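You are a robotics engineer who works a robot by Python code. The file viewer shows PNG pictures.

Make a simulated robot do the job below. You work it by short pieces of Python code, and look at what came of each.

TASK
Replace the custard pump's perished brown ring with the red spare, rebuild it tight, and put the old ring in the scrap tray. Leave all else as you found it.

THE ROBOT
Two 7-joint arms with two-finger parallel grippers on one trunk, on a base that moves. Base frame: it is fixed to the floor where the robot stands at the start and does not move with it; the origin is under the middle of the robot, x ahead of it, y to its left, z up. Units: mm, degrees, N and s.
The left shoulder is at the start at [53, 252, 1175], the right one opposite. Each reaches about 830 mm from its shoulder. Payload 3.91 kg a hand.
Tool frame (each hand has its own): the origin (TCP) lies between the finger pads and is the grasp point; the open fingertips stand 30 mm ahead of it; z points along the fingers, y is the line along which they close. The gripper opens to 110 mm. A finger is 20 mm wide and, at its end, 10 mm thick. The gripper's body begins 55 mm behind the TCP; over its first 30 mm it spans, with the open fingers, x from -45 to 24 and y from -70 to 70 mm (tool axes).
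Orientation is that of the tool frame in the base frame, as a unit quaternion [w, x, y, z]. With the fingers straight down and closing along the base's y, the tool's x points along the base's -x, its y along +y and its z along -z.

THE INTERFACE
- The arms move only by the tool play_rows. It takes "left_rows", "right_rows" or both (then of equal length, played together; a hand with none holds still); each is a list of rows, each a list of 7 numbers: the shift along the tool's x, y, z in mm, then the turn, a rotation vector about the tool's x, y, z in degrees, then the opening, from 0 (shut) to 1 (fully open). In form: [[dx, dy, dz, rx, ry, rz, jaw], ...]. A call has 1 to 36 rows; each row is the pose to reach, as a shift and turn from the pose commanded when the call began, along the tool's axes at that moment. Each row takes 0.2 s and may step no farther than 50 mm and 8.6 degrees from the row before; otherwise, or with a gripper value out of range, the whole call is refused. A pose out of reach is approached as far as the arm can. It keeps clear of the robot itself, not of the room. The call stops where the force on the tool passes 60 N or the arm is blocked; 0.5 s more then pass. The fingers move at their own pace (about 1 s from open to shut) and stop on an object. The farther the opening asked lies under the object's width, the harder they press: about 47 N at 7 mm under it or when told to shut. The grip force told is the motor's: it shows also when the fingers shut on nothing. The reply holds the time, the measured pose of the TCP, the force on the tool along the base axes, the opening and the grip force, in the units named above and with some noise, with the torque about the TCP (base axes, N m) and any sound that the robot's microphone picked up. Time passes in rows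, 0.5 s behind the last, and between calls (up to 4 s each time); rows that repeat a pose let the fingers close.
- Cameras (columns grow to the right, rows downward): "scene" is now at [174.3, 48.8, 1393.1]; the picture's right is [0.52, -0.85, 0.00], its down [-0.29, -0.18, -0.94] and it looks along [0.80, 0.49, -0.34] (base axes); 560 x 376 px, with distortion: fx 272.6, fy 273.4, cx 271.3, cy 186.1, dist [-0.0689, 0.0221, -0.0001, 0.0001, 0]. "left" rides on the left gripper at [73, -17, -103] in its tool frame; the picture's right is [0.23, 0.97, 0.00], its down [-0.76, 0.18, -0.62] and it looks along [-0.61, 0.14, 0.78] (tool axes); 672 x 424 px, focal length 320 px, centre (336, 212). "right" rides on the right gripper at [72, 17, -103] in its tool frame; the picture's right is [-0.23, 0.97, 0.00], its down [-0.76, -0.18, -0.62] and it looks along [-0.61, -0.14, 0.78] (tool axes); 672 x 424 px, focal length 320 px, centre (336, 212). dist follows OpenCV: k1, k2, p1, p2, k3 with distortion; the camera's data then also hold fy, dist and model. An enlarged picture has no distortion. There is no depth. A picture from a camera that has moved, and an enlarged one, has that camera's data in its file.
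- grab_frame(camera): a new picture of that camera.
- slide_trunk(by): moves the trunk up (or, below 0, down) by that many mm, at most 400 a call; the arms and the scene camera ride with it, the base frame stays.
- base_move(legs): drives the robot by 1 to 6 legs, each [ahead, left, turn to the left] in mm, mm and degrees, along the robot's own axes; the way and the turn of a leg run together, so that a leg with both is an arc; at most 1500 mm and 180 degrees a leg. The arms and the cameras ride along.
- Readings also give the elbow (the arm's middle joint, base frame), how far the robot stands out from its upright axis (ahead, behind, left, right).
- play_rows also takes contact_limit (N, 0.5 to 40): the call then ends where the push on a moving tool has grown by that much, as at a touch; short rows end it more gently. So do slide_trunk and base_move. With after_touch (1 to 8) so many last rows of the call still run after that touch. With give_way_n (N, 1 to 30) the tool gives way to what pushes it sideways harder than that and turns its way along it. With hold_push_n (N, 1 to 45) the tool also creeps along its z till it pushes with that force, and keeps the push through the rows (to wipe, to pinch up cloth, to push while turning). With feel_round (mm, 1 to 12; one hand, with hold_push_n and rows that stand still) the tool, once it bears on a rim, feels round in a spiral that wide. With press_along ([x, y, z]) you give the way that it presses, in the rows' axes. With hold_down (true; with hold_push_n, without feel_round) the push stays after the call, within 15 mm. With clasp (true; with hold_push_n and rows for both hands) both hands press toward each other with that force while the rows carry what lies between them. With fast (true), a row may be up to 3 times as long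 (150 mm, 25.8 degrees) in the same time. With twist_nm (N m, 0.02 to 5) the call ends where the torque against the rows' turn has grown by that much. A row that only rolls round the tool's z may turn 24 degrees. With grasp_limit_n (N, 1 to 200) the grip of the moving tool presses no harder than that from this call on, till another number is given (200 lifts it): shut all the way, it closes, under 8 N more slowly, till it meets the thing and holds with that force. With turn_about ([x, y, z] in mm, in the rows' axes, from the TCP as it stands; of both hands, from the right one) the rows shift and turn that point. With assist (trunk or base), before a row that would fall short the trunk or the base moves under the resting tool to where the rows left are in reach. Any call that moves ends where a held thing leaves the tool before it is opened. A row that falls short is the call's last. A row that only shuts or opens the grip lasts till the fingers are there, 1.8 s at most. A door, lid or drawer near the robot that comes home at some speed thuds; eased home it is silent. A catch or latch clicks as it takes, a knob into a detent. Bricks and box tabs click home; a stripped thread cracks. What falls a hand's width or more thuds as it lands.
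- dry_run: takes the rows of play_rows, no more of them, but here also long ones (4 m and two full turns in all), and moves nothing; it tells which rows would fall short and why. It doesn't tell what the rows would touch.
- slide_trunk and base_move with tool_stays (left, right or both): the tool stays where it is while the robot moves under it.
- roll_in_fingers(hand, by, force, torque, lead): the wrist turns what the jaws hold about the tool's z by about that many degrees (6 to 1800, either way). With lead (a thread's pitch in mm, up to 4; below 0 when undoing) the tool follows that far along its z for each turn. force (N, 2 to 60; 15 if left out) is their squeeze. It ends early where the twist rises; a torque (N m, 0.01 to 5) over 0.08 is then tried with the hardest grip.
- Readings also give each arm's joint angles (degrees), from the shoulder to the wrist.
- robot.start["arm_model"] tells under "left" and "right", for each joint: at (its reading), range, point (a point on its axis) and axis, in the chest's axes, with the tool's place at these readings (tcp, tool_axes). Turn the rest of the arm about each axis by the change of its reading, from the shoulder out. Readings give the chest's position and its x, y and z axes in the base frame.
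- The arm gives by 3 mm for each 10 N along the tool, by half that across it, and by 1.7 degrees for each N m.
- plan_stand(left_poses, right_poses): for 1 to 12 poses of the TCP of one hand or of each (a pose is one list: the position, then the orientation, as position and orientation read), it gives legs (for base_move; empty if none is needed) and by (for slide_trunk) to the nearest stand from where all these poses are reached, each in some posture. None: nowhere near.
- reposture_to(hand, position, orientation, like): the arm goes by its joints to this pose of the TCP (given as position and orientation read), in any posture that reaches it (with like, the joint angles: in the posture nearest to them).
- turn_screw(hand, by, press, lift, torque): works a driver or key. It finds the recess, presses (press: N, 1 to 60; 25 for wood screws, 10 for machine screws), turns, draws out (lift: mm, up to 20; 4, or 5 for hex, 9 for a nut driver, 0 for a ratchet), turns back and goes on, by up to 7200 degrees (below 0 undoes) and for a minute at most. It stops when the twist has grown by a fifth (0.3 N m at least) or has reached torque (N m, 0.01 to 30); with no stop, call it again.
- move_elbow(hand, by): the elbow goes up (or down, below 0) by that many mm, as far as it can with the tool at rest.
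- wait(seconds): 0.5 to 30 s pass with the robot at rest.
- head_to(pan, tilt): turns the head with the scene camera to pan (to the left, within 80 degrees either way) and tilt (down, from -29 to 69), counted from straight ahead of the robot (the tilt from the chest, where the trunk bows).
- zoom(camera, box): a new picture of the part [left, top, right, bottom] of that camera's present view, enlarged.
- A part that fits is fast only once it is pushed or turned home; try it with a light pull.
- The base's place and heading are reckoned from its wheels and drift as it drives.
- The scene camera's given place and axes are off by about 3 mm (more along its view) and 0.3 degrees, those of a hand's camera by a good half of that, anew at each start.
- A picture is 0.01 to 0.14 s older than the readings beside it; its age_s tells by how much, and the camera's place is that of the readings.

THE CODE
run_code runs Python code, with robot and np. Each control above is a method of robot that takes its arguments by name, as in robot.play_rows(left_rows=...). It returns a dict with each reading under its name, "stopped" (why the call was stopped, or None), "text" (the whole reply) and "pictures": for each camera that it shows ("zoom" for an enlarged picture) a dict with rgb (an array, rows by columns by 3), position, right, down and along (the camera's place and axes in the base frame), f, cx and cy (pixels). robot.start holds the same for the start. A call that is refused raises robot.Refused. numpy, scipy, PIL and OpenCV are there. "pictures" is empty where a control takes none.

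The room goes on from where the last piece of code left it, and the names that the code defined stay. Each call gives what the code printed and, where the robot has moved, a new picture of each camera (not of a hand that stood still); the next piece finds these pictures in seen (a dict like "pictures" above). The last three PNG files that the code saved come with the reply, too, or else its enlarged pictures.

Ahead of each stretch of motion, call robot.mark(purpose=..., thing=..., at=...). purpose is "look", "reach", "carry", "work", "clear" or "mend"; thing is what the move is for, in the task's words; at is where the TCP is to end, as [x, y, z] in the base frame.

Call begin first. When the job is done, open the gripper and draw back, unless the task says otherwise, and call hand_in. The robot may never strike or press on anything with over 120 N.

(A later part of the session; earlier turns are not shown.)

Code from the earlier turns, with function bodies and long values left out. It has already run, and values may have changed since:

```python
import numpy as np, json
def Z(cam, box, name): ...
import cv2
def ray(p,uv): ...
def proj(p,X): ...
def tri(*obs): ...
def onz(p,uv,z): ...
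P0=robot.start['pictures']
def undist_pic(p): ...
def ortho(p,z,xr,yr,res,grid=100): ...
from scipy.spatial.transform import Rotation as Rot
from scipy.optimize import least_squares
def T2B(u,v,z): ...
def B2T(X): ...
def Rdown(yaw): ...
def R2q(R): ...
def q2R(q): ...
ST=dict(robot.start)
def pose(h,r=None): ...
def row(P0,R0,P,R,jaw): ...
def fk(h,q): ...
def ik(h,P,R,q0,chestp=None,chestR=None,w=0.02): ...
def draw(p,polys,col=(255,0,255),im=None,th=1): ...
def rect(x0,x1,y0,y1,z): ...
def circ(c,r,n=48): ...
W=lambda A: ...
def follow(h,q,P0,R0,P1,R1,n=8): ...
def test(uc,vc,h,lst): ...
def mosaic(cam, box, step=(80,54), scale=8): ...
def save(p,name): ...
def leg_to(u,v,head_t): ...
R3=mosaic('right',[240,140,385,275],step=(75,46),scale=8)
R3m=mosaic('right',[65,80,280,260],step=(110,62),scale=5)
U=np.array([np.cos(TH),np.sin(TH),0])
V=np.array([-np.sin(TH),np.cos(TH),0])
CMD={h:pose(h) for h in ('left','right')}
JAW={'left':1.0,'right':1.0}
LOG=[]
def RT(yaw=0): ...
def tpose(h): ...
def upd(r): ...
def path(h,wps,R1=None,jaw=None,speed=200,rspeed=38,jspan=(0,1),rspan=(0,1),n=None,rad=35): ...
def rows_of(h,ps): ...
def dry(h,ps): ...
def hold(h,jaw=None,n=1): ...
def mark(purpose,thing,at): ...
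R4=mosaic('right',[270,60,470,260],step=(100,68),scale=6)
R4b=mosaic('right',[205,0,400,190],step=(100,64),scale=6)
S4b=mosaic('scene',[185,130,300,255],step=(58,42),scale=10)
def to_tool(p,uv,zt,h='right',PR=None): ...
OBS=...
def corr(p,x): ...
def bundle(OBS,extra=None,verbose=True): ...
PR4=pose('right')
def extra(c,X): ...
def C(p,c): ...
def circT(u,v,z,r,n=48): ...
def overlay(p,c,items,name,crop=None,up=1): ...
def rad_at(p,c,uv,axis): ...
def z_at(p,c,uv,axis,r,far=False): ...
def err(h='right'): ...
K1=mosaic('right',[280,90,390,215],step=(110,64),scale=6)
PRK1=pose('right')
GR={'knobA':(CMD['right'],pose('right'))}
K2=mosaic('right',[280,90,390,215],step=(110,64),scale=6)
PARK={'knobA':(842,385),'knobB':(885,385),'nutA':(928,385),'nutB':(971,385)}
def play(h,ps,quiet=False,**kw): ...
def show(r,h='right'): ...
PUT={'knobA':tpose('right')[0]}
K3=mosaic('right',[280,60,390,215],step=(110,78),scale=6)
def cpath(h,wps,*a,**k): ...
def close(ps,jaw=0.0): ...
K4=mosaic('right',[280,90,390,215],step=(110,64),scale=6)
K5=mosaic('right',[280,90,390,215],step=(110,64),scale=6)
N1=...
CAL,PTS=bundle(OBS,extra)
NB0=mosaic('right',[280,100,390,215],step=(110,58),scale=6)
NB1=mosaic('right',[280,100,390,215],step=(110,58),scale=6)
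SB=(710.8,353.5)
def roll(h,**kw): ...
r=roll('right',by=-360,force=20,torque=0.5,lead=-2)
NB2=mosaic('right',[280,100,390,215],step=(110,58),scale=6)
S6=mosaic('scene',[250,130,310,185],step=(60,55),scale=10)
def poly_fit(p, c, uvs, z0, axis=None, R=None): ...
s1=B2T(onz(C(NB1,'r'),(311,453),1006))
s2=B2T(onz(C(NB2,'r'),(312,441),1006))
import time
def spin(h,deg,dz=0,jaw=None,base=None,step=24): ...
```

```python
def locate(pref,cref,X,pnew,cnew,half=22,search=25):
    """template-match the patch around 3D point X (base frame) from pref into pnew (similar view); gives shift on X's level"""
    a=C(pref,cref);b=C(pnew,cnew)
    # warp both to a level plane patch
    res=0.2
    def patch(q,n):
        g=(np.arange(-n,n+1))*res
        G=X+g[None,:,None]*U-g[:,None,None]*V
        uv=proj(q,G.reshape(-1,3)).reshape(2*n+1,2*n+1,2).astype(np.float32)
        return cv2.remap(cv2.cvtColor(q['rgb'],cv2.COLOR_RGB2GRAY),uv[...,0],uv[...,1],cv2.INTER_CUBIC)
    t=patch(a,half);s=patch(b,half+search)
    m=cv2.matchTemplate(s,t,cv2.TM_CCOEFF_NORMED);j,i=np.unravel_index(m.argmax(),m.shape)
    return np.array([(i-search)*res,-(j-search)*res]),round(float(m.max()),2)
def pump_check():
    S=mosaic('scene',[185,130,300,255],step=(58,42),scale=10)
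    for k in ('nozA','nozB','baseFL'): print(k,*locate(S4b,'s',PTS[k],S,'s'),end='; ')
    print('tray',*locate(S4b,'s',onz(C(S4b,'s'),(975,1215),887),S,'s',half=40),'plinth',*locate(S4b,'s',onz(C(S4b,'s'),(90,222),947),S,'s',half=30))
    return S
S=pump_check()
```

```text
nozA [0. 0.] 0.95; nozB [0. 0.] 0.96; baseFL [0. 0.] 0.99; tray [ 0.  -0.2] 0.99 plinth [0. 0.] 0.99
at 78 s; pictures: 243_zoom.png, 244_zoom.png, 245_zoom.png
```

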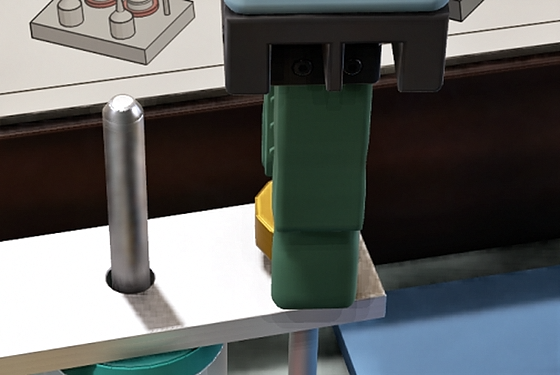

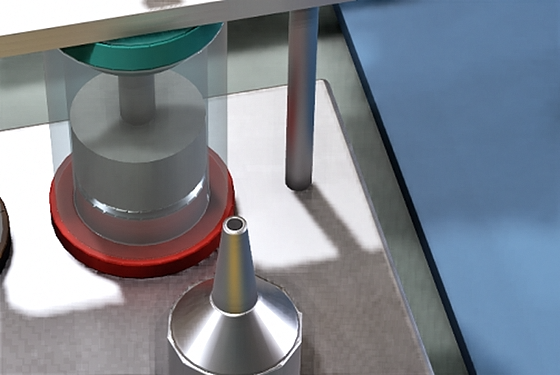

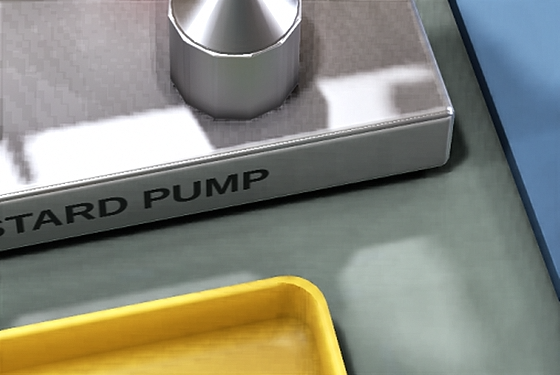

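```python
mark('work','right brass nut',(*SB,1031))
c=B2T(CMD['right'][0])
r=play('right',path('right',[c+[-1.2,0,0.3]],jaw=34/110,n=2))
t0=time.time()
r=roll('right',by=-1440,force=20,torque=0.5,lead=-1.25)
print(time.time()-t0)
NB3=mosaic('right',[280,100,390,215],step=(110,58),scale=6)
S6=mosaic('scene',[250,130,310,185],step=(60,55),scale=10)
save(NB3,'n.png');save(S6,'s6.png')
```

```text
t=78.7 right uvz=[712.7, 353.73, 1026.1] yaw=-10.65 lean=[-0.29, 0.29] F=[-0.6 -0.4 -0.7] T=[-0.022, -0.006, -0.02] w=33.5 gf=0.1 j7=-24.5 err=[0.5 0.6 0.8] stopped=
t=150.4 right uvz=[712.54, 353.97, 1028.6] yaw=109.89 lean=[-0.97, -0.07] F=[-0.5  0.6 -0.1] T=[0.043, 0.011, 0.01] w=41.5 gf=0.1 j7=-145.6 err=[0. 0. 0.] stopped=
    left_mean force : [0.08, 0.06, 0.19]
    right_mean force : [-0.18, 0.22, 0.07]
    fingers rolled : -1020.0
    strokes : 7
105.7649359703064
at 150 s; pictures: scene, right, n.png, s6.png
```

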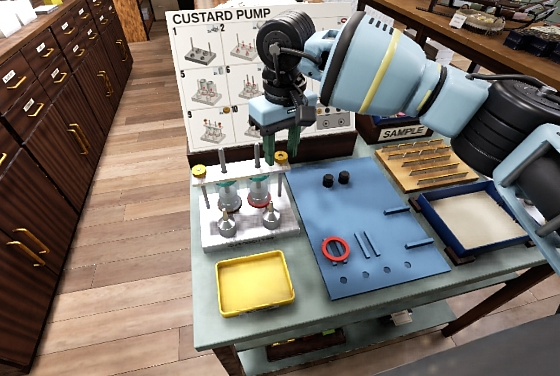

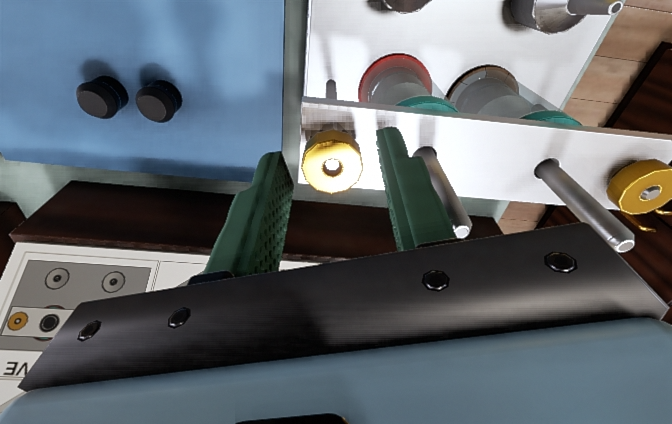

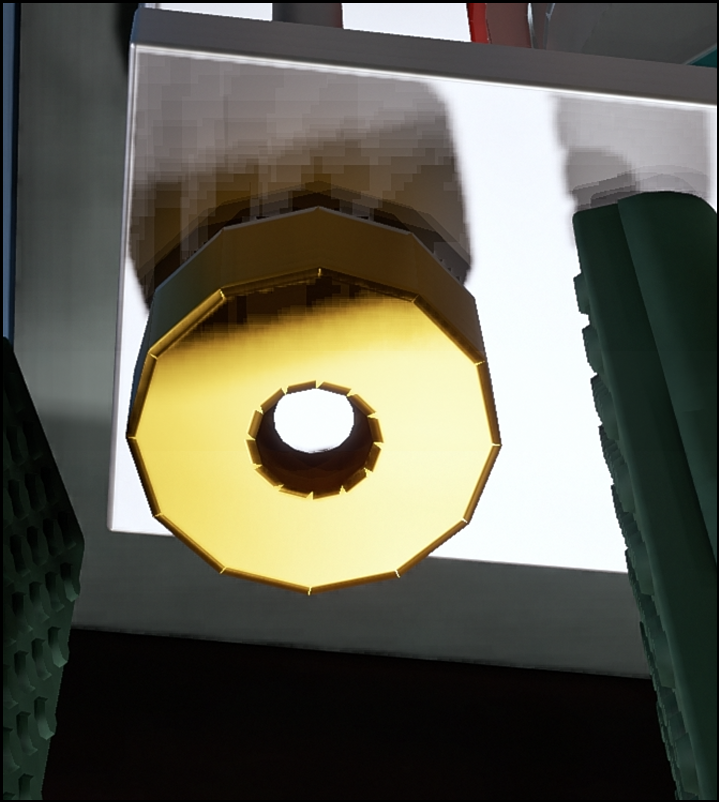

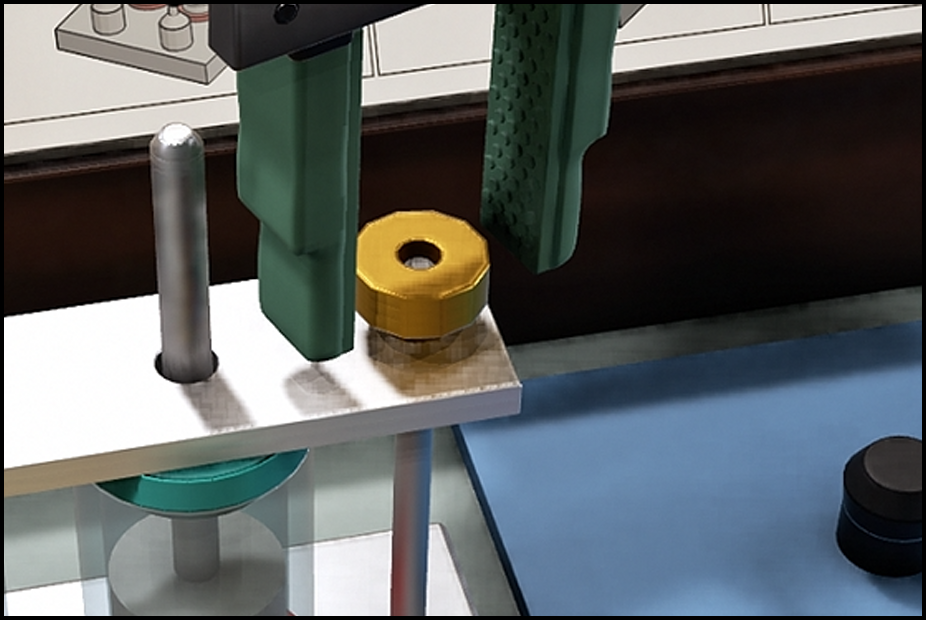

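```python
PRN3=pose('right')
R7=mosaic('right',[290,0,660,260],step=(125,88),scale=4)
save(R7,'r7.png')
S7=mosaic('scene',[185,130,300,255],step=(58,42),scale=10);save(S7,'s7.png')
print(r['text'][-300:])
```

```text
p): [-436.0, 78.0]
robot x, y, heading: [620.0, -100.4, 102.9]
stands out: [626.0, 280.0, 615.0, 439.0]
chest position: [611.6, -65.5, 1183.7]
chest axes: [[-0.2065, 0.8999, -0.3841], [-0.9747, -0.2236, 0.0], [-0.0859, 0.3744, 0.9233]]
head pan, tilt: [-14.0, 46.0]
fingers rolled: -1020.0
strokes: 7
at 150 s; pictures: r7.png, s7.png
```

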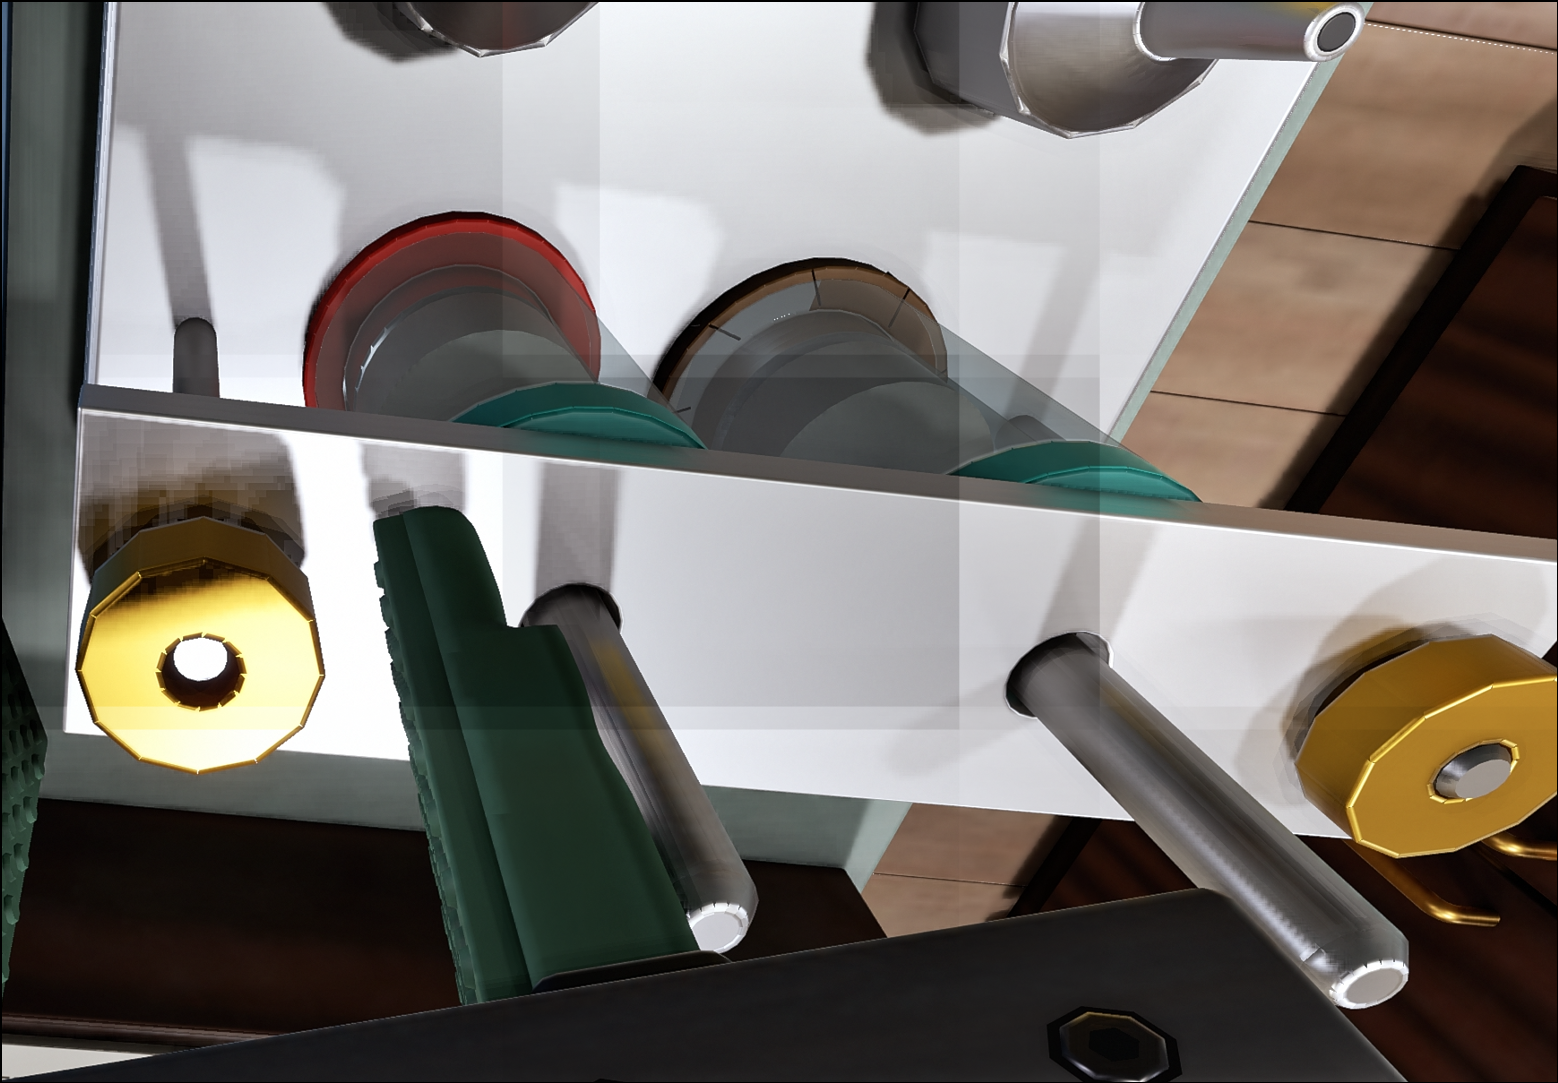

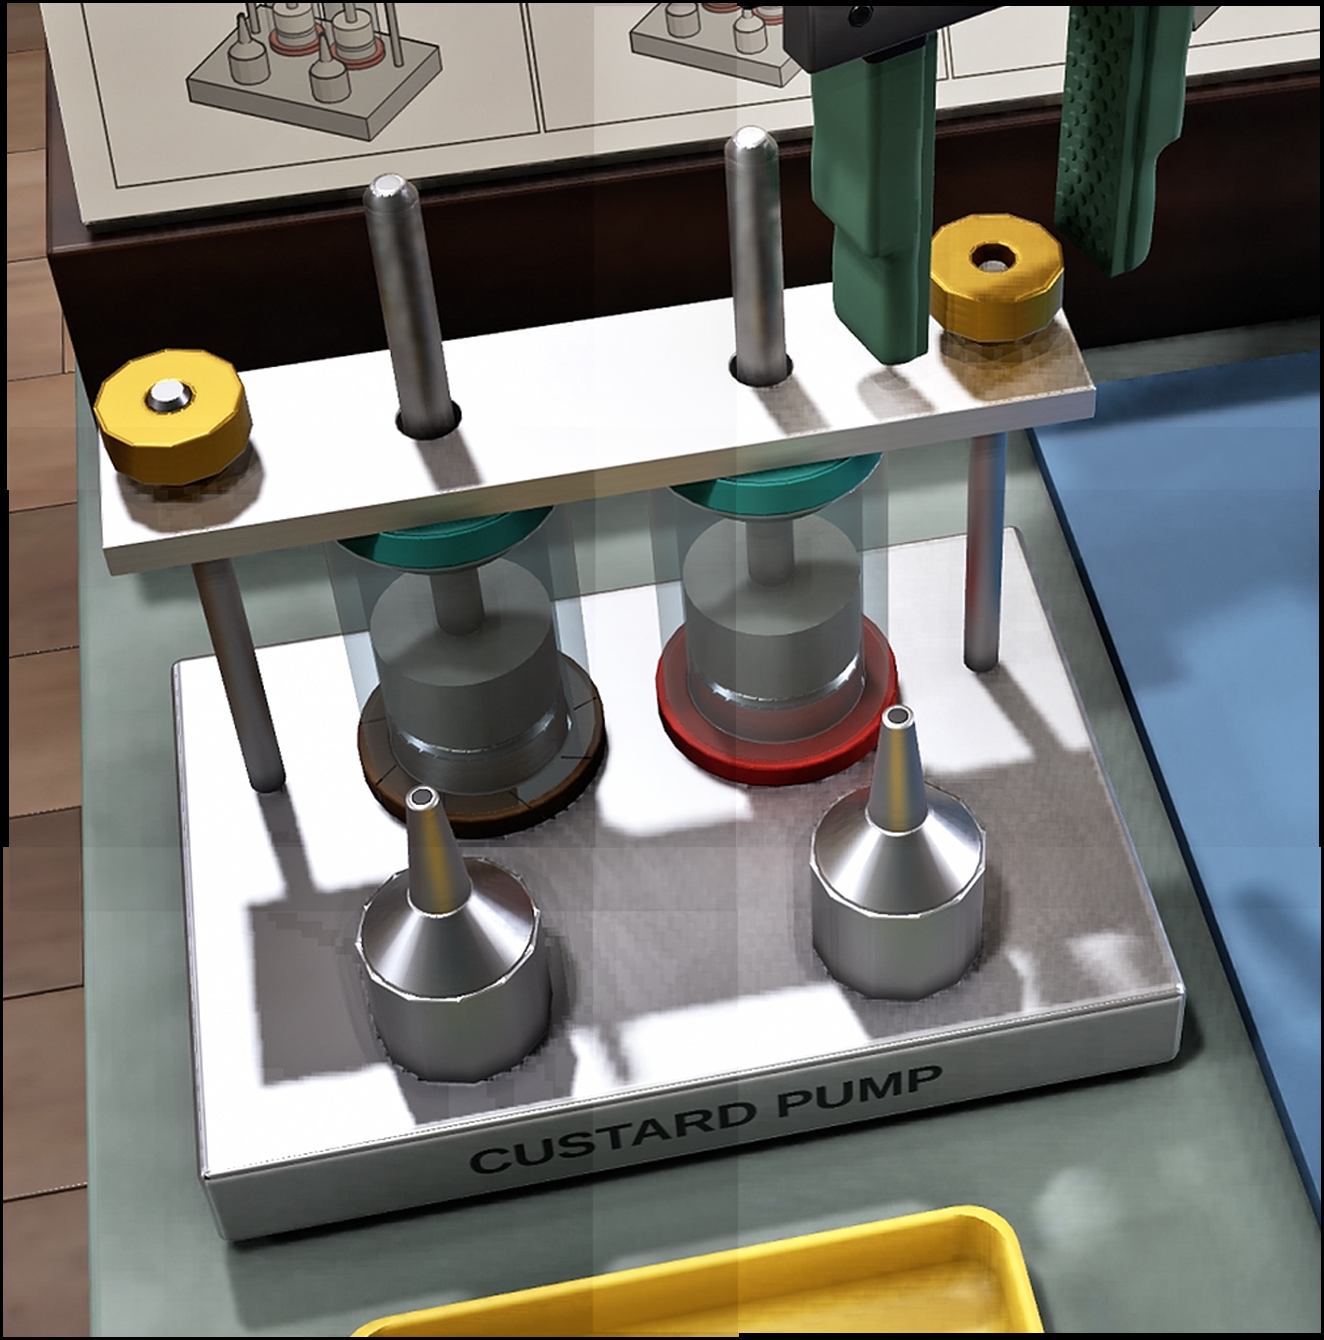

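```python
OBS['nozA'].append(('r',R7,(1335,31)));OBS['studA'].append(('r',R7,(1483,780)));OBS['studB']+= [('r',R7,(201,657)),('r',NB2,(312,441)),('r',NB1,(311,453))]
OBS['holeA'].append(('r',R7,(1059,674)));OBS['brFR'].append(('r',R7,(78,408)));OBS['brBR']=[('r',R7,(63,732)),('r',K3,(654,678))]
OBS['rodA']=[('r',R7,(1372,984)),('s',S7,(387,184)),('r',K2,(325,192))]
OBS['rodB']=[('r',R7,(718,928)),('s',S7,(750,136)),('r',K5,(302,177))]
CAL,PTS=bundle(OBS,extra)
CAL2,PTS2=bundle(OBS)
for nm,cal in(('with fingers',CAL),('without',CAL2)):
    q=corr(R4b,cal['r']);print(nm,to_tool(q,(410,916),30,PR=PR4),to_tool(q,(1089,768),30,PR=PR4),to_tool(q,(492,1120),30,PR=PR4))
```

```text
rms 1.0208269900547131 r [1.04, -0.34, 2.1, -0.11, 0.02, 0.08] s [-2.27, -0.0, 5.68, -0.0, 0.01, -0.44] l [0.0, 0.0, -0.0, -0.0, -0.0, 0.0]
studA [ 551.3  352.5 1005.8] [0.2 0.2 0.9]
studB [ 710.1  352.2 1005.8] [0.1 0.1 0.9]
nozA [586.1 282.8 960. ] [0.2 0.2 0.9]
nozB [675.9 282.7 960.1] [0.2 0.3 0.9]
holeA [598.  352.2 989.7] [0.2 0.2 0.9]
holeB [663.5 352.3 989.7] [0.2 0.2 0.9]
knobA [ 597.9  352.6 1060.7] [0.3 0.3 1. ]
knobB [ 662.8  352.4 1061. ] [0.3 0.2 1. ]
brFL [535.  333.2 986.3] [0.8 2.6 2.9]
brFR [725.5 330.8 989.9] [0.2 0.2 1. ]
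brBR [725.4 374.  990.2] [0.2 0.3 1. ]
baseFL [532.9 256.4 890.3] [0.2 0.3 1.1]
rodA [ 597.1  353.3 1045.5] [0.2 0.2 0.9]
rodB [ 662.6  352.9 1045.3] [0.2 0.2 0.9]
rms 0.9460441816497038 r [0.91, 0.31, 1.22, -0.11, 0.04, 0.07] s [-1.93, -0.55, 5.16, 0.02, -0.03, -0.46] l [0.0, -0.0, 0.0, 0.0, -0.0, -0.0]
studA [ 551.3  352.5 1006.8] [0.2 0.2 1.4]
studB [ 710.1  352.1 1006.8] [0.1 0.1 1.5]
nozA [586.1 282.7 960.9] [0.2 0.2 1.5]
nozB [675.8 282.6 961.5] [0.3 0.3 1.6]
holeA [598.  352.2 990.7] [0.2 0.2 1.5]
holeB [663.4 352.2 990.9] [0.2 0.2 1.6]
knobA [ 597.9  352.5 1061.8] [0.3 0.3 1.5]
knobB [ 662.7  352.3 1062. ] [0.3 0.2 1.5]
brFL [535.  333.5 987. ] [0.8 2.6 3. ]
brFR [725.6 330.7 990.9] [0.2 0.2 1.6]
brBR [725.5 373.9 991.2] [0.2 0.3 1.6]
baseFL [532.9 256.4 891.4] [0.3 0.4 1.6]
rodA [ 597.1  353.2 1046.5] [0.2 0.2 1.4]
rodB [ 662.7  352.9 1046.3] [0.2 0.2 1.5]
with fingers [ 10.6 -27.5  30. ] [10.6 24.8 30. ] [ -8.8 -27.5  30. ]
without [ 10.1 -27.9  30. ] [10.1 24.8 30. ] [ -9.4 -27.9  30. ]
at 150 s; pictures: none, as the robot has not moved
```

```python
for nm,p,PR in(('R4',R4b,PR4),('K1',K1,PRK1),('R7',R7,PRN3),('NB3',NB3,PRN3)):
    P,R=PR;print(nm,np.round(R.T@(p['position']-P),2).tolist(),np.round(R.T@p['along'],4).tolist(),np.round(R.T@p['right'],4).tolist())
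names={id(v):k for k,v in globals().items() if isinstance(v,dict) and 'rgb' in v and k[0].isupper()}
for k,o in OBS.items():
    for c,p,uv in o:
        if k in PTS and c=='r': print(k,names.get(id(p)),B2T(onz(C(p,c),uv,PTS[k][2])-PTS[k]))
print(to_tool(C(R7,'r'),(201,657),22.8,PR=PRN3),to_tool(C(R7,'r'),(201,671),19,PR=PRN3))
```

```text
R4 [73.87, 16.47, -103.82] [-0.6068, -0.1426, 0.782] [-0.2282, 0.9736, 0.0005]
K1 [73.37, 15.7, -104.83] [-0.6095, -0.1397, 0.7803] [-0.2274, 0.9738, -0.0033]
R7 [72.74, 20.35, -104.62] [-0.6056, -0.1439, 0.7827] [-0.2285, 0.9735, 0.0021]
NB3 [72.74, 20.35, -104.62] [-0.6056, -0.1439, 0.7827] [-0.2285, 0.9735, 0.0021]
studA R3 [-0.3  0.2  0. ]
studA R4b [0.2 0.  0. ]
studA R7 [-0.  0.  0.]
studB R3 [0.5 0.  0. ]
studB K3 [-0.3 -0.1  0. ]
studB N1 [-0.1 -0.6  0. ]
studB R7 [-0.2 -0.1  0. ]
studB NB2 [0.5 0.  0. ]
studB NB1 [-0.2  0.6  0. ]
nozA R3 [-0.5 -0.4  0. ]
nozA R4b [ 0.1 -0.2  0. ]
nozA R7 [-0.   0.1  0. ]
nozB R3 [-0.3 -0.5  0. ]
nozB R4b [-0.  -0.2  0. ]
holeA R3 [-0.3  0.1  0. ]
holeA R4b [0.3 0.2 0. ]
holeA R7 [ 0.  -0.2  0. ]
holeB R3 [ 0.2 -0.1  0. ]
holeB R4b [0.7 0.1 0. ]
holeB K3 [-0.4  0.   0. ]
knobA R4b [0.2 0.  0. ]
knobB R4 [ 1.  -0.2  0. ]
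knobB K3 [-0.7  0.2  0. ]
brFL R3 [0.1 0.1 0. ]
brFR R3 [ 0.4 -0.9  0. ]
brFR K3 [-0.4 -0.   0. ]
brFR N1 [-0.4 -0.4  0. ]
brFR R7 [0.2 0.6 0. ]
brBR R7 [0.2 0.3 0. ]
brBR K3 [-0.4 -0.3  0. ]
baseFL R3 [-0.7  0.   0. ]
baseFL R4b [ 0.1 -0.   0. ]
rodA R7 [ 0.1 -0.3  0. ]
rodA K2 [0.3 0.5 0. ]
rodB R7 [-0.1 -0.4  0. ]
rodB K5 [0.1 0.3 0. ]
[ 1.   2.8 22.8] [ 1.4  2.9 19. ]
at 150 s; pictures: none, as the robot has not moved
```

```python
def camB(p):
    B=np.array([p['right'],p['down'],p['along']]).T;u_,_,vt=np.linalg.svd(B);return u_@vt
byt={l['time_s']:l for l in LOG}
views=[('R3',R3,None),('R4',R4b,14.4),('K1',K1,16.6),('K2',K2,20.6),('K3',K3,28.3),('K4',K4,30.2),('K5',K5,33.1),('N1',N1,40.3),('NB0',NB0,42.4),('NB1',NB1,43.5),('NB2',NB2,78.1),('R7',R7,150.4)]
byt[None]={'right_position':[516.5,181.8,1278.2],'right_orientation':[0.0,0.783,-0.622,0.0]}
Ms=[];ts=[]
for nm,p,t in views:
    P,R=pose('right',byt[t]);Ms.append(R.T@camB(p));ts.append(R.T@(p['position']-P))
MR=Rot.from_matrix(np.array(Ms)).mean().as_matrix();MT=np.median(ts,0)
print(np.round(MR,4).tolist(),MT)
for (nm,p,t),M,tt in zip(views,Ms,ts):
    P,R=pose('right',byt[t]);Rc=camB(p)@MR.T;Pc=p['position']-Rc@MT
    print(nm,'mount',tt,np.round(np.degrees(Rot.from_matrix(M@MR.T).as_rotvec()),2).tolist(),'reported',B2T(P),'from camera',B2T(Pc),'diff',B2T(Pc-P))
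```

```text
[[-0.2274, -0.7611, -0.6075], [0.9738, -0.1781, -0.1413], [-0.0006, -0.6237, 0.7816]] [  73.8   16.3 -103.6]
R3 mount [  73.8   19.8 -103.4] [0.04, -0.1, 0.1] reported [ 542.8   72.3 1278.2] from camera [ 539.4   72.4 1278.1] diff [-3.4  0.1 -0.1]
R4 mount [  73.9   16.5 -103.8] [0.06, 0.04, 0.04] reported [ 599.9  351.  1114.6] from camera [ 599.8  351.1 1114.8] diff [-0.1  0.1  0.2]
K1 mount [  73.4   15.7 -104.8] [-0.12, -0.15, 0.0] reported [ 597.   353.3 1069.4] from camera [ 597.7  352.9 1070.8] diff [ 0.7 -0.3  1.4]
K2 mount [  74.6   16.6 -104.3] [-0.1, -0.0, -0.0] reported [ 597.6  353.9 1124.2] from camera [ 596.8  354.4 1124.9] diff [-0.8  0.5  0.7]
K3 mount [  73.4   15.6 -103.3] [-0.08, 0.05, 0.01] reported [ 661.6  352.3 1100.1] from camera [ 662.   351.8 1099.7] diff [ 0.4 -0.5 -0.4]
K4 mount [  73.9   16.4 -103.8] [-0.04, 0.01, -0.0] reported [ 664.4  353.4 1067.6] from camera [ 664.3  353.7 1067.8] diff [-0.1  0.3  0.2]
K5 mount [  75.3   16.3 -103.4] [0.03, 0.03, -0.06] reported [ 667.5  355.1 1120.4] from camera [ 666.   355.2 1120.2] diff [-1.5  0.1 -0.2]
N1 mount [  73.4   14.5 -102.4] [-0.15, -0.0, -0.11] reported [ 710.   350.2 1052.6] from camera [ 710.5  348.9 1051.3] diff [ 0.5 -1.3 -1.3]
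NB0 mount [  75.5   15.7 -102.8] [0.15, 0.07, -0.05] reported [ 712.9  353.4 1024.3] from camera [ 711.   353.1 1023.5] diff [-1.9 -0.3 -0.8]
NB1 mount [  73.8   15.8 -102.1] [-0.09, 0.06, -0.0] reported [ 712.9  353.4 1024.3] from camera [ 712.8  353.1 1022.7] diff [-0.1 -0.3 -1.6]
NB2 mount [  74.5   16.2 -104.2] [0.17, -0.12, 0.01] reported [ 713.4  353.2 1025. ] from camera [ 712.9  352.9 1025.8] diff [-0.5 -0.3  0.8]
R7 mount [  72.7   20.4 -104.6] [0.13, 0.13, 0.07] reported [ 712.5  354.  1028.6] from camera [ 708.7  353.5 1029.5] diff [-3.8 -0.5  0.9]
at 150 s; pictures: none, as the robot has not moved
```

```python
for nm,p,t in views: p['PR']=pose('right',byt[t])
R4['PR']=R4b['PR'];R3m['PR']=R3['PR'];NB3['PR']=R7['PR']
_mosaic=mosaic
def mosaic(cam,*a,**k):
    q=_mosaic(cam,*a,**k)
    if cam!='scene': q['PR']=pose(cam)
    q['cam']=cam;return q
MOUNT={'right':(np.array([72,17,-103.]),MR)}
Pl_,Rl_=pose('left',robot.start);MOUNT['left']=(np.array([73,-17,-103.]),Rl_.T@camB(P0['left']))
def corr(p,x):
    q=dict(p)
    if 'PR' in p:
        mt,mr=MOUNT[p.get('cam','right')];P,R=p['PR']
        Rm=Rot.from_matrix(np.array([R,camB(p)@mr.T])).mean().as_matrix()
        q['position']=P+Rm@(mt+x[:3]);B=Rm@mr
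    else:
        B=camB(p);q['position']=p['position']+x[:3]
    q['right'],q['down'],q['along']=(B@Rot.from_rotvec(np.radians(x[3:6])).as_matrix()).T
    return q
CAL2,PTS2=bundle(OBS)
CAL,PTS=bundle(OBS,extra)
for nm,cal in(('with fingers',CAL),('without',CAL2)):
    q=corr(R4b,cal['r']);print(nm,to_tool(q,(410,916),30,PR=PR4),to_tool(q,(1089,768),30,PR=PR4),to_tool(q,(492,1120),30,PR=PR4))
for k,o in OBS.items():
    print(k,[(names.get(id(p)),np.round(B2T(onz(C(p,c),uv,PTS[k][2])-PTS[k])[:2],1).tolist()) for c,p,uv in o if k in PTS])
```

```text
rms 0.9965930625905951 r [-0.57, 1.06, -1.26, -0.1, 0.07, 0.16] s [-4.7, 1.76, -4.51, 0.42, 0.44, -0.25] l [-0.0, -0.0, -0.0, 0.0, -0.0, -0.0]
studA [ 552.9  353.9 1007.4] [0.2 0.2 1.5]
studB [ 712.2  353.6 1007.3] [0.1 0.1 1.6]
nozA [587.7 284.  961.2] [0.2 0.3 1.5]
nozB [677.6 283.7 961.7] [0.3 0.3 1.6]
holeA [599.8 353.7 991.1] [0.2 0.2 1.5]
holeB [665.2 353.7 991.2] [0.3 0.2 1.6]
knobA [ 599.9  353.7 1061.9] [0.3 0.3 1.6]
knobB [ 664.8  353.7 1062.1] [0.3 0.2 1.6]
brFL [536.6 335.  987.5] [0.8 2.7 3.2]
brFR [727.8 332.4 990.6] [0.2 0.2 1.6]
brBR [727.7 375.7 990.9] [0.2 0.3 1.6]
baseFL [534.4 257.8 891.9] [0.3 0.4 1.7]
rodA [ 599.2  354.4 1047.1] [0.2 0.2 1.5]
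rodB [ 665.3  353.9 1047.2] [0.2 0.2 1.5]
rms 0.9881169203831452 r [-0.54, 1.05, 0.38, -0.09, 0.08, 0.16] s [-4.8, 1.54, -5.95, 0.41, 0.45, -0.24] l [-0.0, 0.0, -0.0, -0.0, 0.0, 0.0]
studA [ 552.8  353.9 1005.6] [0.2 0.2 0.9]
studB [ 712.2  353.6 1005.6] [0.1 0.1 0.9]
nozA [587.6 283.9 959.6] [0.2 0.3 1. ]
nozB [677.7 283.8 959.7] [0.3 0.3 1. ]
holeA [599.7 353.6 989.4] [0.2 0.2 1. ]
holeB [665.2 353.7 989.4] [0.2 0.2 1. ]
knobA [ 599.8  353.7 1060.2] [0.3 0.3 1.1]
knobB [ 664.8  353.7 1060.4] [0.3 0.2 1. ]
brFL [536.5 334.7 986. ] [0.8 2.7 3. ]
brFR [727.8 332.4 988.8] [0.2 0.2 1. ]
brBR [727.7 375.7 989.1] [0.2 0.3 1. ]
baseFL [534.3 257.8 890.1] [0.3 0.4 1.1]
rodA [ 599.1  354.4 1045.5] [0.2 0.2 0.9]
rodB [ 665.2  353.9 1045.6] [0.2 0.2 0.9]
with fingers [  9.  -26.5  30. ] [ 9. 26. 30.] [-10.4 -26.5  30. ]
without [  8.2 -27.1  30. ] [ 8.2 26.1 30. ] [-11.5 -27.1  30. ]
studA [('R3', [-0.3, 0.2]), ('R4b', [0.0, -0.1]), ('S3', [0.1, 0.3]), ('S4b', [-0.1, -0.4]), ('R7', [-0.0, 0.1])]
studB [('R3', [0.1, -0.0]), ('S4b', [0.1, 0.2]), ('K3', [-0.7, 0.2]), ('N1', [-0.5, 0.4]), ('R7', [-0.0, -0.2]), ('NB2', [0.4, -0.1]), ('NB1', [0.5, -0.2])]
nozA [('R3', [-0.4, -0.1]), ('R4b', [0.0, -0.3]), ('S3', [0.3, -0.2]), ('S4b', [-0.4, 0.0]), ('R7', [0.0, 0.1])]
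nozB [('R3', [-0.2, -0.2]), ('R4b', [0.1, -0.1]), ('S3', [0.3, 0.1]), ('S4b', [-0.3, 0.5])]
holeA [('R3', [-0.4, 0.2]), ('R4b', [0.2, 0.1]), ('S4b', [-0.2, 0.0]), ('R7', [0.1, -0.1])]
holeB [('R3', [0.3, -0.1]), ('R4b', [1.0, -0.1]), ('S4b', [0.0, -0.6]), ('K3', [-0.7, 0.2])]
knobA [('R4b', [0.1, 0.0]), ('S3', [-0.2, -0.1])]
knobB [('R4', [1.4, -0.4]), ('S3', [-0.0, -1.3]), ('S4b', [0.4, 0.6]), ('K3', [-1.0, 0.4])]
brFL [('R3', [0.1, 0.1]), ('S4b', [-0.1, -0.1])]
brFR [('R3', [0.3, -0.5]), ('S4b', [0.5, 0.2]), ('K3', [-0.4, -0.3]), ('N1', [-0.4, -0.2]), ('R7', [0.2, 0.5])]
brBR [('R7', [0.2, 0.3]), ('K3', [-0.4, -0.3])]
baseFL [('R3', [-0.7, -0.2]), ('R4b', [0.1, -0.0]), ('S4b', [0.4, 0.2])]
rodA [('R7', [0.1, -0.1]), ('S7', [-0.5, 0.2]), ('K2', [0.2, 0.1])]
rodB [('R7', [-0.1, -0.5]), ('S7', [-0.2, 0.6]), ('K5', [0.4, 0.4])]
at 150 s; pictures: none, as the robot has not moved
```

```python
A=(599.7,353.7);Bx=(665.4,353.7);SA=(552.7,353.8);SB=(712.4,353.6)
print(poly_fit(NB3,'r',[(320,268),(417,297),(484,363),(501,446),(468,522),(399,576),(310,594),(222,573),(154,517),(127,437),(151,355),(221,292)],1009,SB))
mark('work','right brass nut',(*SB,1034))
r=roll('right',by=-1440,force=20,torque=0.5,lead=-1.25)
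NB4=mosaic('right',[280,100,390,215],step=(110,58),scale=6)
S6=mosaic('scene',[250,130,310,185],step=(60,55),scale=10)
save(NB4,'n.png');save(S6,'s6.png')
```

```text
[ 712.4  353.6 1008.6    4.6   13.8]
t=166.5 right uvz=[712.91, 353.79, 1034.7] yaw=109.38 lean=[-0.72, -0.13] F=[ 0.2  1.5 -0.9] T=[0.027, -0.016, -0.01] w=26.6 gf=17.2 j7=-145.2 err=[0. 0. 0.] stopped=it has come off its thread and is still held
    fingers rolled : -180.0
    strokes : 2
at 167 s; pictures: scene, right, n.png, s6.png
```

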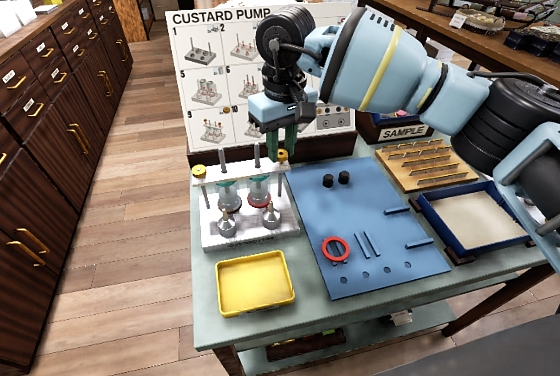

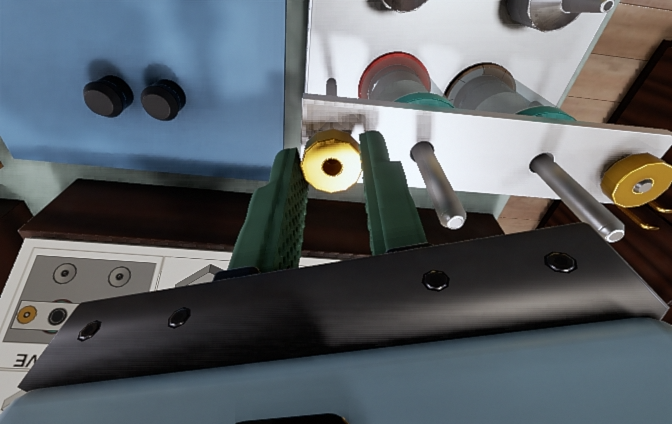

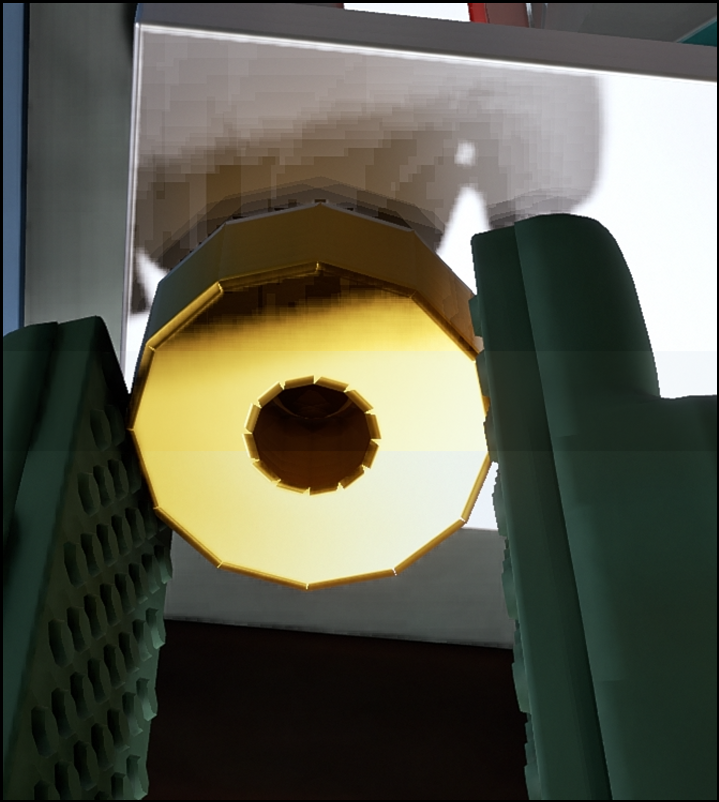

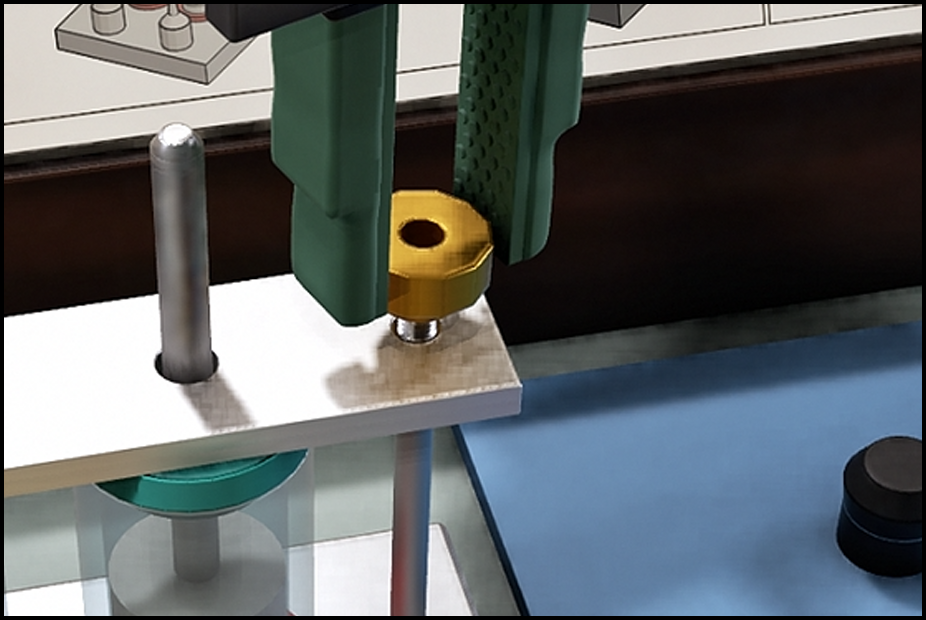

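```python
GR['nutB']=(CMD['right'],pose('right'))
JAW['right']=0.0
PARK['nutB']=(928,385);PARK['nutA']=(971,385)
u,v=PARK['nutB']
mark('carry','right brass nut',(u,v,906))
c=B2T(CMD['right'][0])
ps=path('right',[(c[0],c[1],1052)],n=4)
r=play('right',ps,grasp_limit_n=25)
if abs(r['right_contact_force'][2])<3 and r['right_grip_width']>24:
    ps=path('right',[(c[0]+5,c[1],1075),(u,v,1060),(u,v,913)],RT(0),rad=80,speed=220,rspan=(0.05,0.85))
    print(len(ps),dry('right',ps))
    r=play('right',ps)
    c=B2T(CMD['right'][0])
    r=play('right',path('right',[(c[0],c[1],899)],n=5),contact_limit=3)
    PUT['nutB']=tpose('right')[0]
NB5=mosaic('right',[280,100,390,215],step=(110,58),scale=6);save(NB5,'n.png')
```

```text
t=167.8 right uvz=[713.69, 354.55, 1050.7] yaw=109.38 lean=[-0.72, -0.13] F=[ 0.3 -0.5  0.3] T=[-0.01, 0.002, 0.01] w=26.4 gf=23.4 j7=-145.5 err=[ 0.8  0.8 -1.3] stopped=
23 every row is in reach
t=172.6 right uvz=[927.32, 386.43, 914.9] yaw=0.37 lean=[-0.11, 0.01] F=[ 0.4 -0.2 -0.2] T=[-0.029, 0.006, -0.01] w=26.4 gf=23.3 j7=-64.2 err=[-0.7  1.4  1.9] stopped=
t=174.0 right uvz=[927.67, 385.65, 905.0] yaw=0.37 lean=[-0.24, -0.09] F=[ 0.1 -0.9  0.6] T=[-0.018, 0.014, -0.02] w=26.4 gf=23.6 j7=-64.2 err=[-0.3  0.6  0. ] stopped=stopped in row 5 (right hand): the force on the tool changed by as much as was asked; the
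at 174 s; pictures: scene, right, n.png
```

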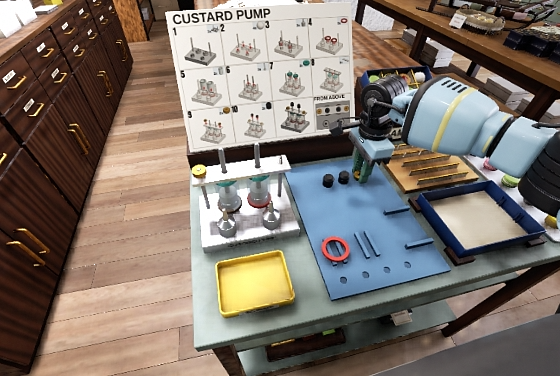

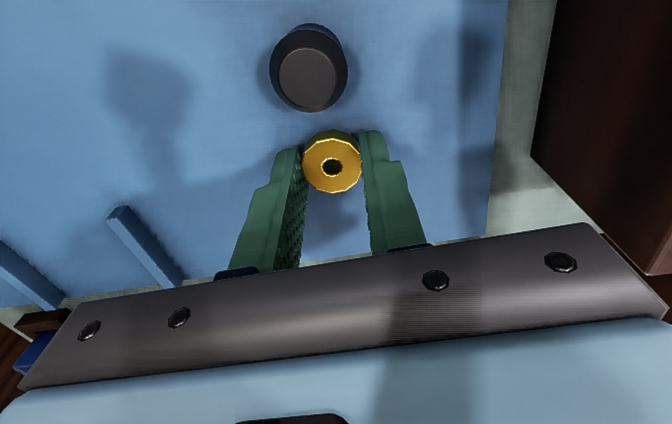

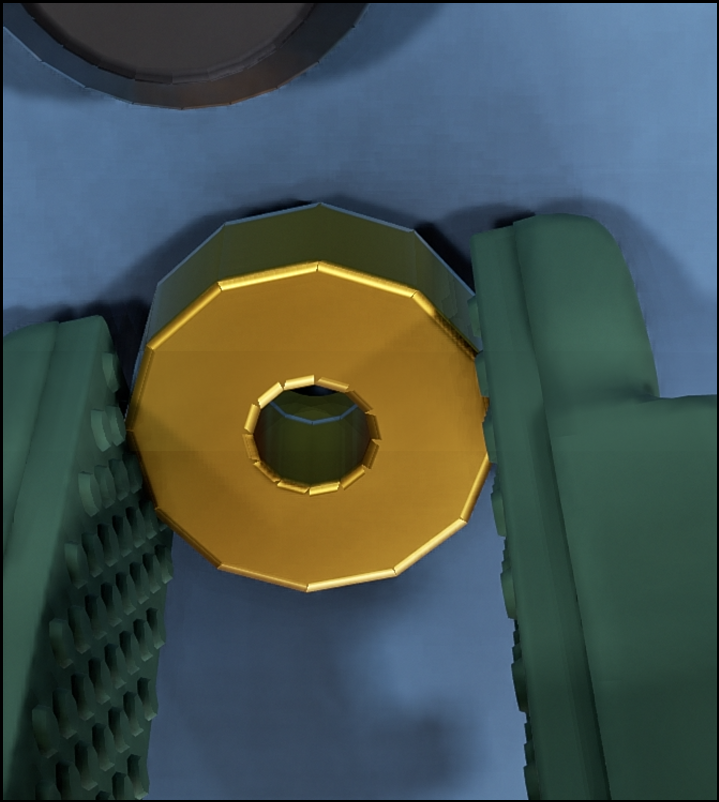

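```python
nA0=poly_fit(R4b,'r',[(552,54),(555,140),(596,214),(657,257),(731,260),(795,222),(835,151),(837,64)],1004.5,SA);print('nut A as found',nA0)
mark('clear','right brass nut',(u,v,960))
r=play('right',hold('right',38/110))
mark('reach','left brass nut',(*SA,1024))
ps=path('right',[(u,v,1100),(*SA,1100),(*SA,1045)],RT(-15),rad=70,speed=260)
print(dry('right',ps))
r=play('right',ps)
r=play('right',path('right',[(*SA,1024)],speed=60))
NA0=mosaic('right',[280,100,390,215],step=(110,58),scale=6);save(NA0,'n.png')
```

```text
nut A as found [ 552.7  353.8 1005.5    0.5   13.9]
t=174.6 right uvz=[927.47, 385.18, 905.8] yaw=0.37 lean=[-0.24, -0.09] F=[-0.8 -0.3  0. ] T=[-0.024, -0.015, 0.01] w=38.6 gf=0.0 j7=-64.4 err=[-0.5  0.2  0.8] stopped=
    left_mean force : [-0.34, -0.2, 0.36]
    right_mean force : [-0.1, 0.02, 0.37]
every row is in reach
Traceback (most recent call last):
  File "code49", line 8, in <module>
    r=play('right',ps)
  File "code29", line 4, in play
    r=upd(robot.play_rows(**{h+'_rows':rows_of(h,ps)},**kw))
          ~~~~~~~~~~~~~~~^^^^^^^^^^^^^^^^^^^^^^^^^^^^^^^^^^
Refused: row 6 steps farther than a row can; nothing moved
at 175 s; pictures: scene, right
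```

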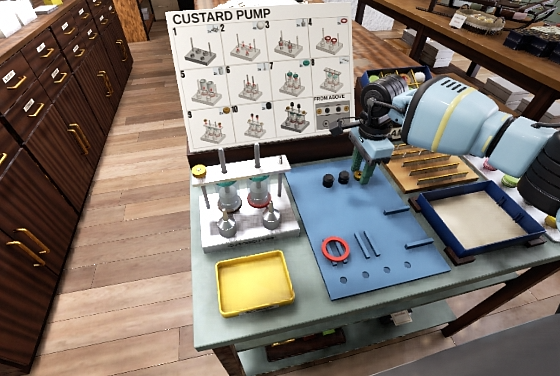

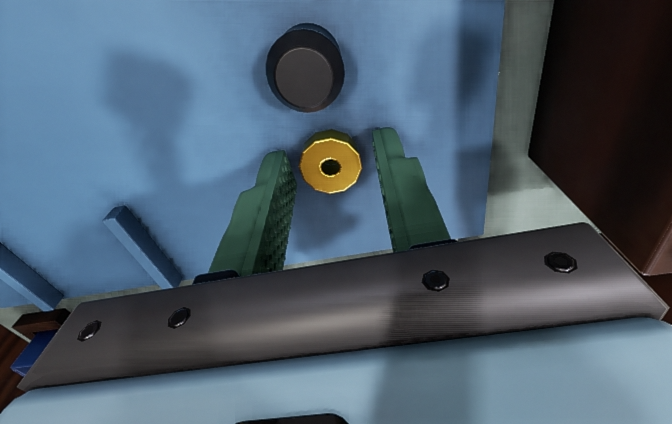

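```python
ps=path('right',[(u,v,1100),(*SA,1100),(*SA,1045)],RT(-15),rad=70,speed=240)
r=play('right',ps)
r=play('right',path('right',[(*SA,1024)],speed=60))
NA0=mosaic('right',[280,100,390,215],step=(110,58),scale=6);save(NA0,'n.png')
```

```text
t=178.6 right uvz=[552.34, 352.91, 1045.2] yaw=-14.78 lean=[0.09, -0.14] F=[-0.4 -0.8  0.5] T=[0.002, 0.01, -0.02] w=38.6 gf=0.1 j7=-17.1 err=[-0.4 -0.9  0.2] stopped=
t=179.5 right uvz=[552.92, 351.76, 1024.5] yaw=-14.78 lean=[0.09, -0.14] F=[-0. -1.  0.] T=[0.024, 0.015, 0.0] w=38.6 gf=0.1 j7=-16.6 err=[ 0.2 -2.   0.5] stopped=
at 179 s; pictures: scene, right, n.png
```

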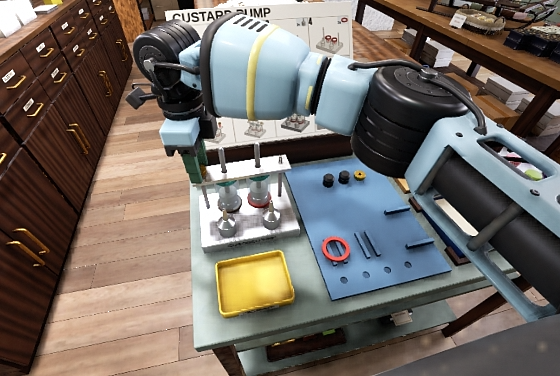

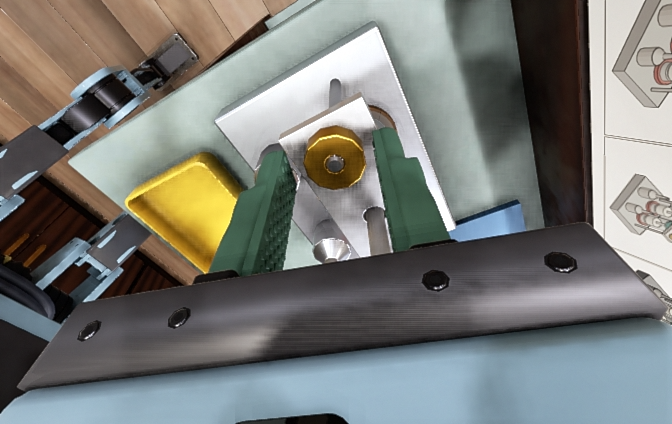

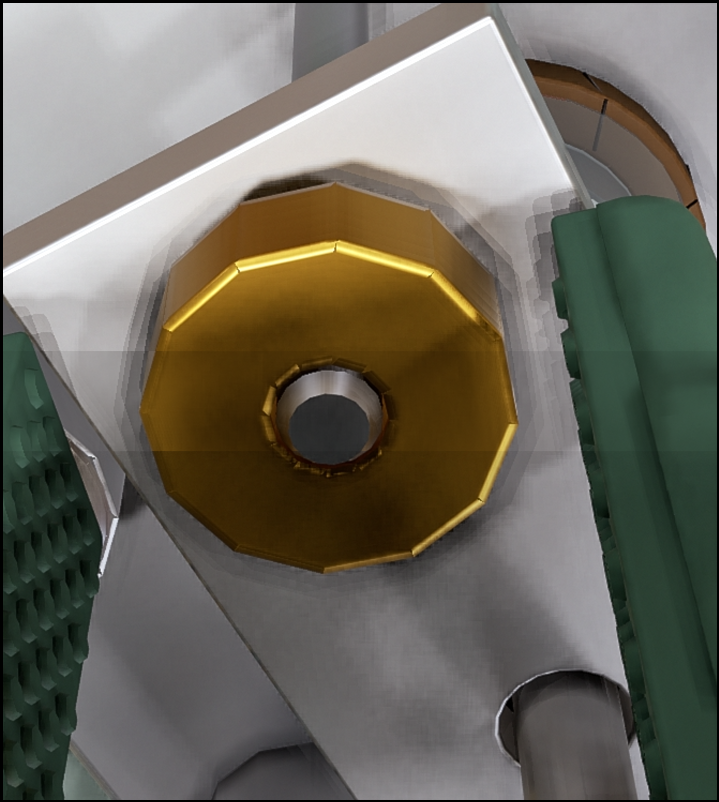

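```python
print('B ref',to_tool(C(NB1,'r'),(311,453),18.7,PR=NB1['PR']),to_tool(C(NB4,'r'),(312,435),19.5,PR=NB4['PR']))
d=to_tool(C(NA0,'r'),(329,428),18.9);print(d,B2T(onz(C(NA0,'r'),(329,428),1005.6)))
OBS['studA'].append(('r',NA0,(329,428)));OBS['brFL'].append(('r',NA0,(1,272)))
def nudge(h,dx,dy,dz=0,**k):
    P,R=CMD[h];return path(h,[B2T(P+R@np.array([dx,dy,dz]))],**k)
r=play('right',nudge('right',d[0]*0.8,d[1]*0.8,jaw=32/110,n=2))
NA1=mosaic('right',[280,100,390,215],step=(110,58),scale=6);save(NA1,'n.png')
```

```text
B ref [ 0.2 -0.1 18.7] [ 1.2  0.1 19.5]
[ 1.8  1.6 18.9] [ 551.6  353.7 1005.6]
t=180.1 right uvz=[552.12, 354.28, 1023.7] yaw=-14.78 lean=[0.09, -0.14] F=[ 0.5 -0.   0.4] T=[-0.023, 0.036, 0.01] w=32.2 gf=0.1 j7=-17.2 err=[ 0.5 -1.1 -0.3] stopped=
at 180 s; pictures: scene, right, n.png
```

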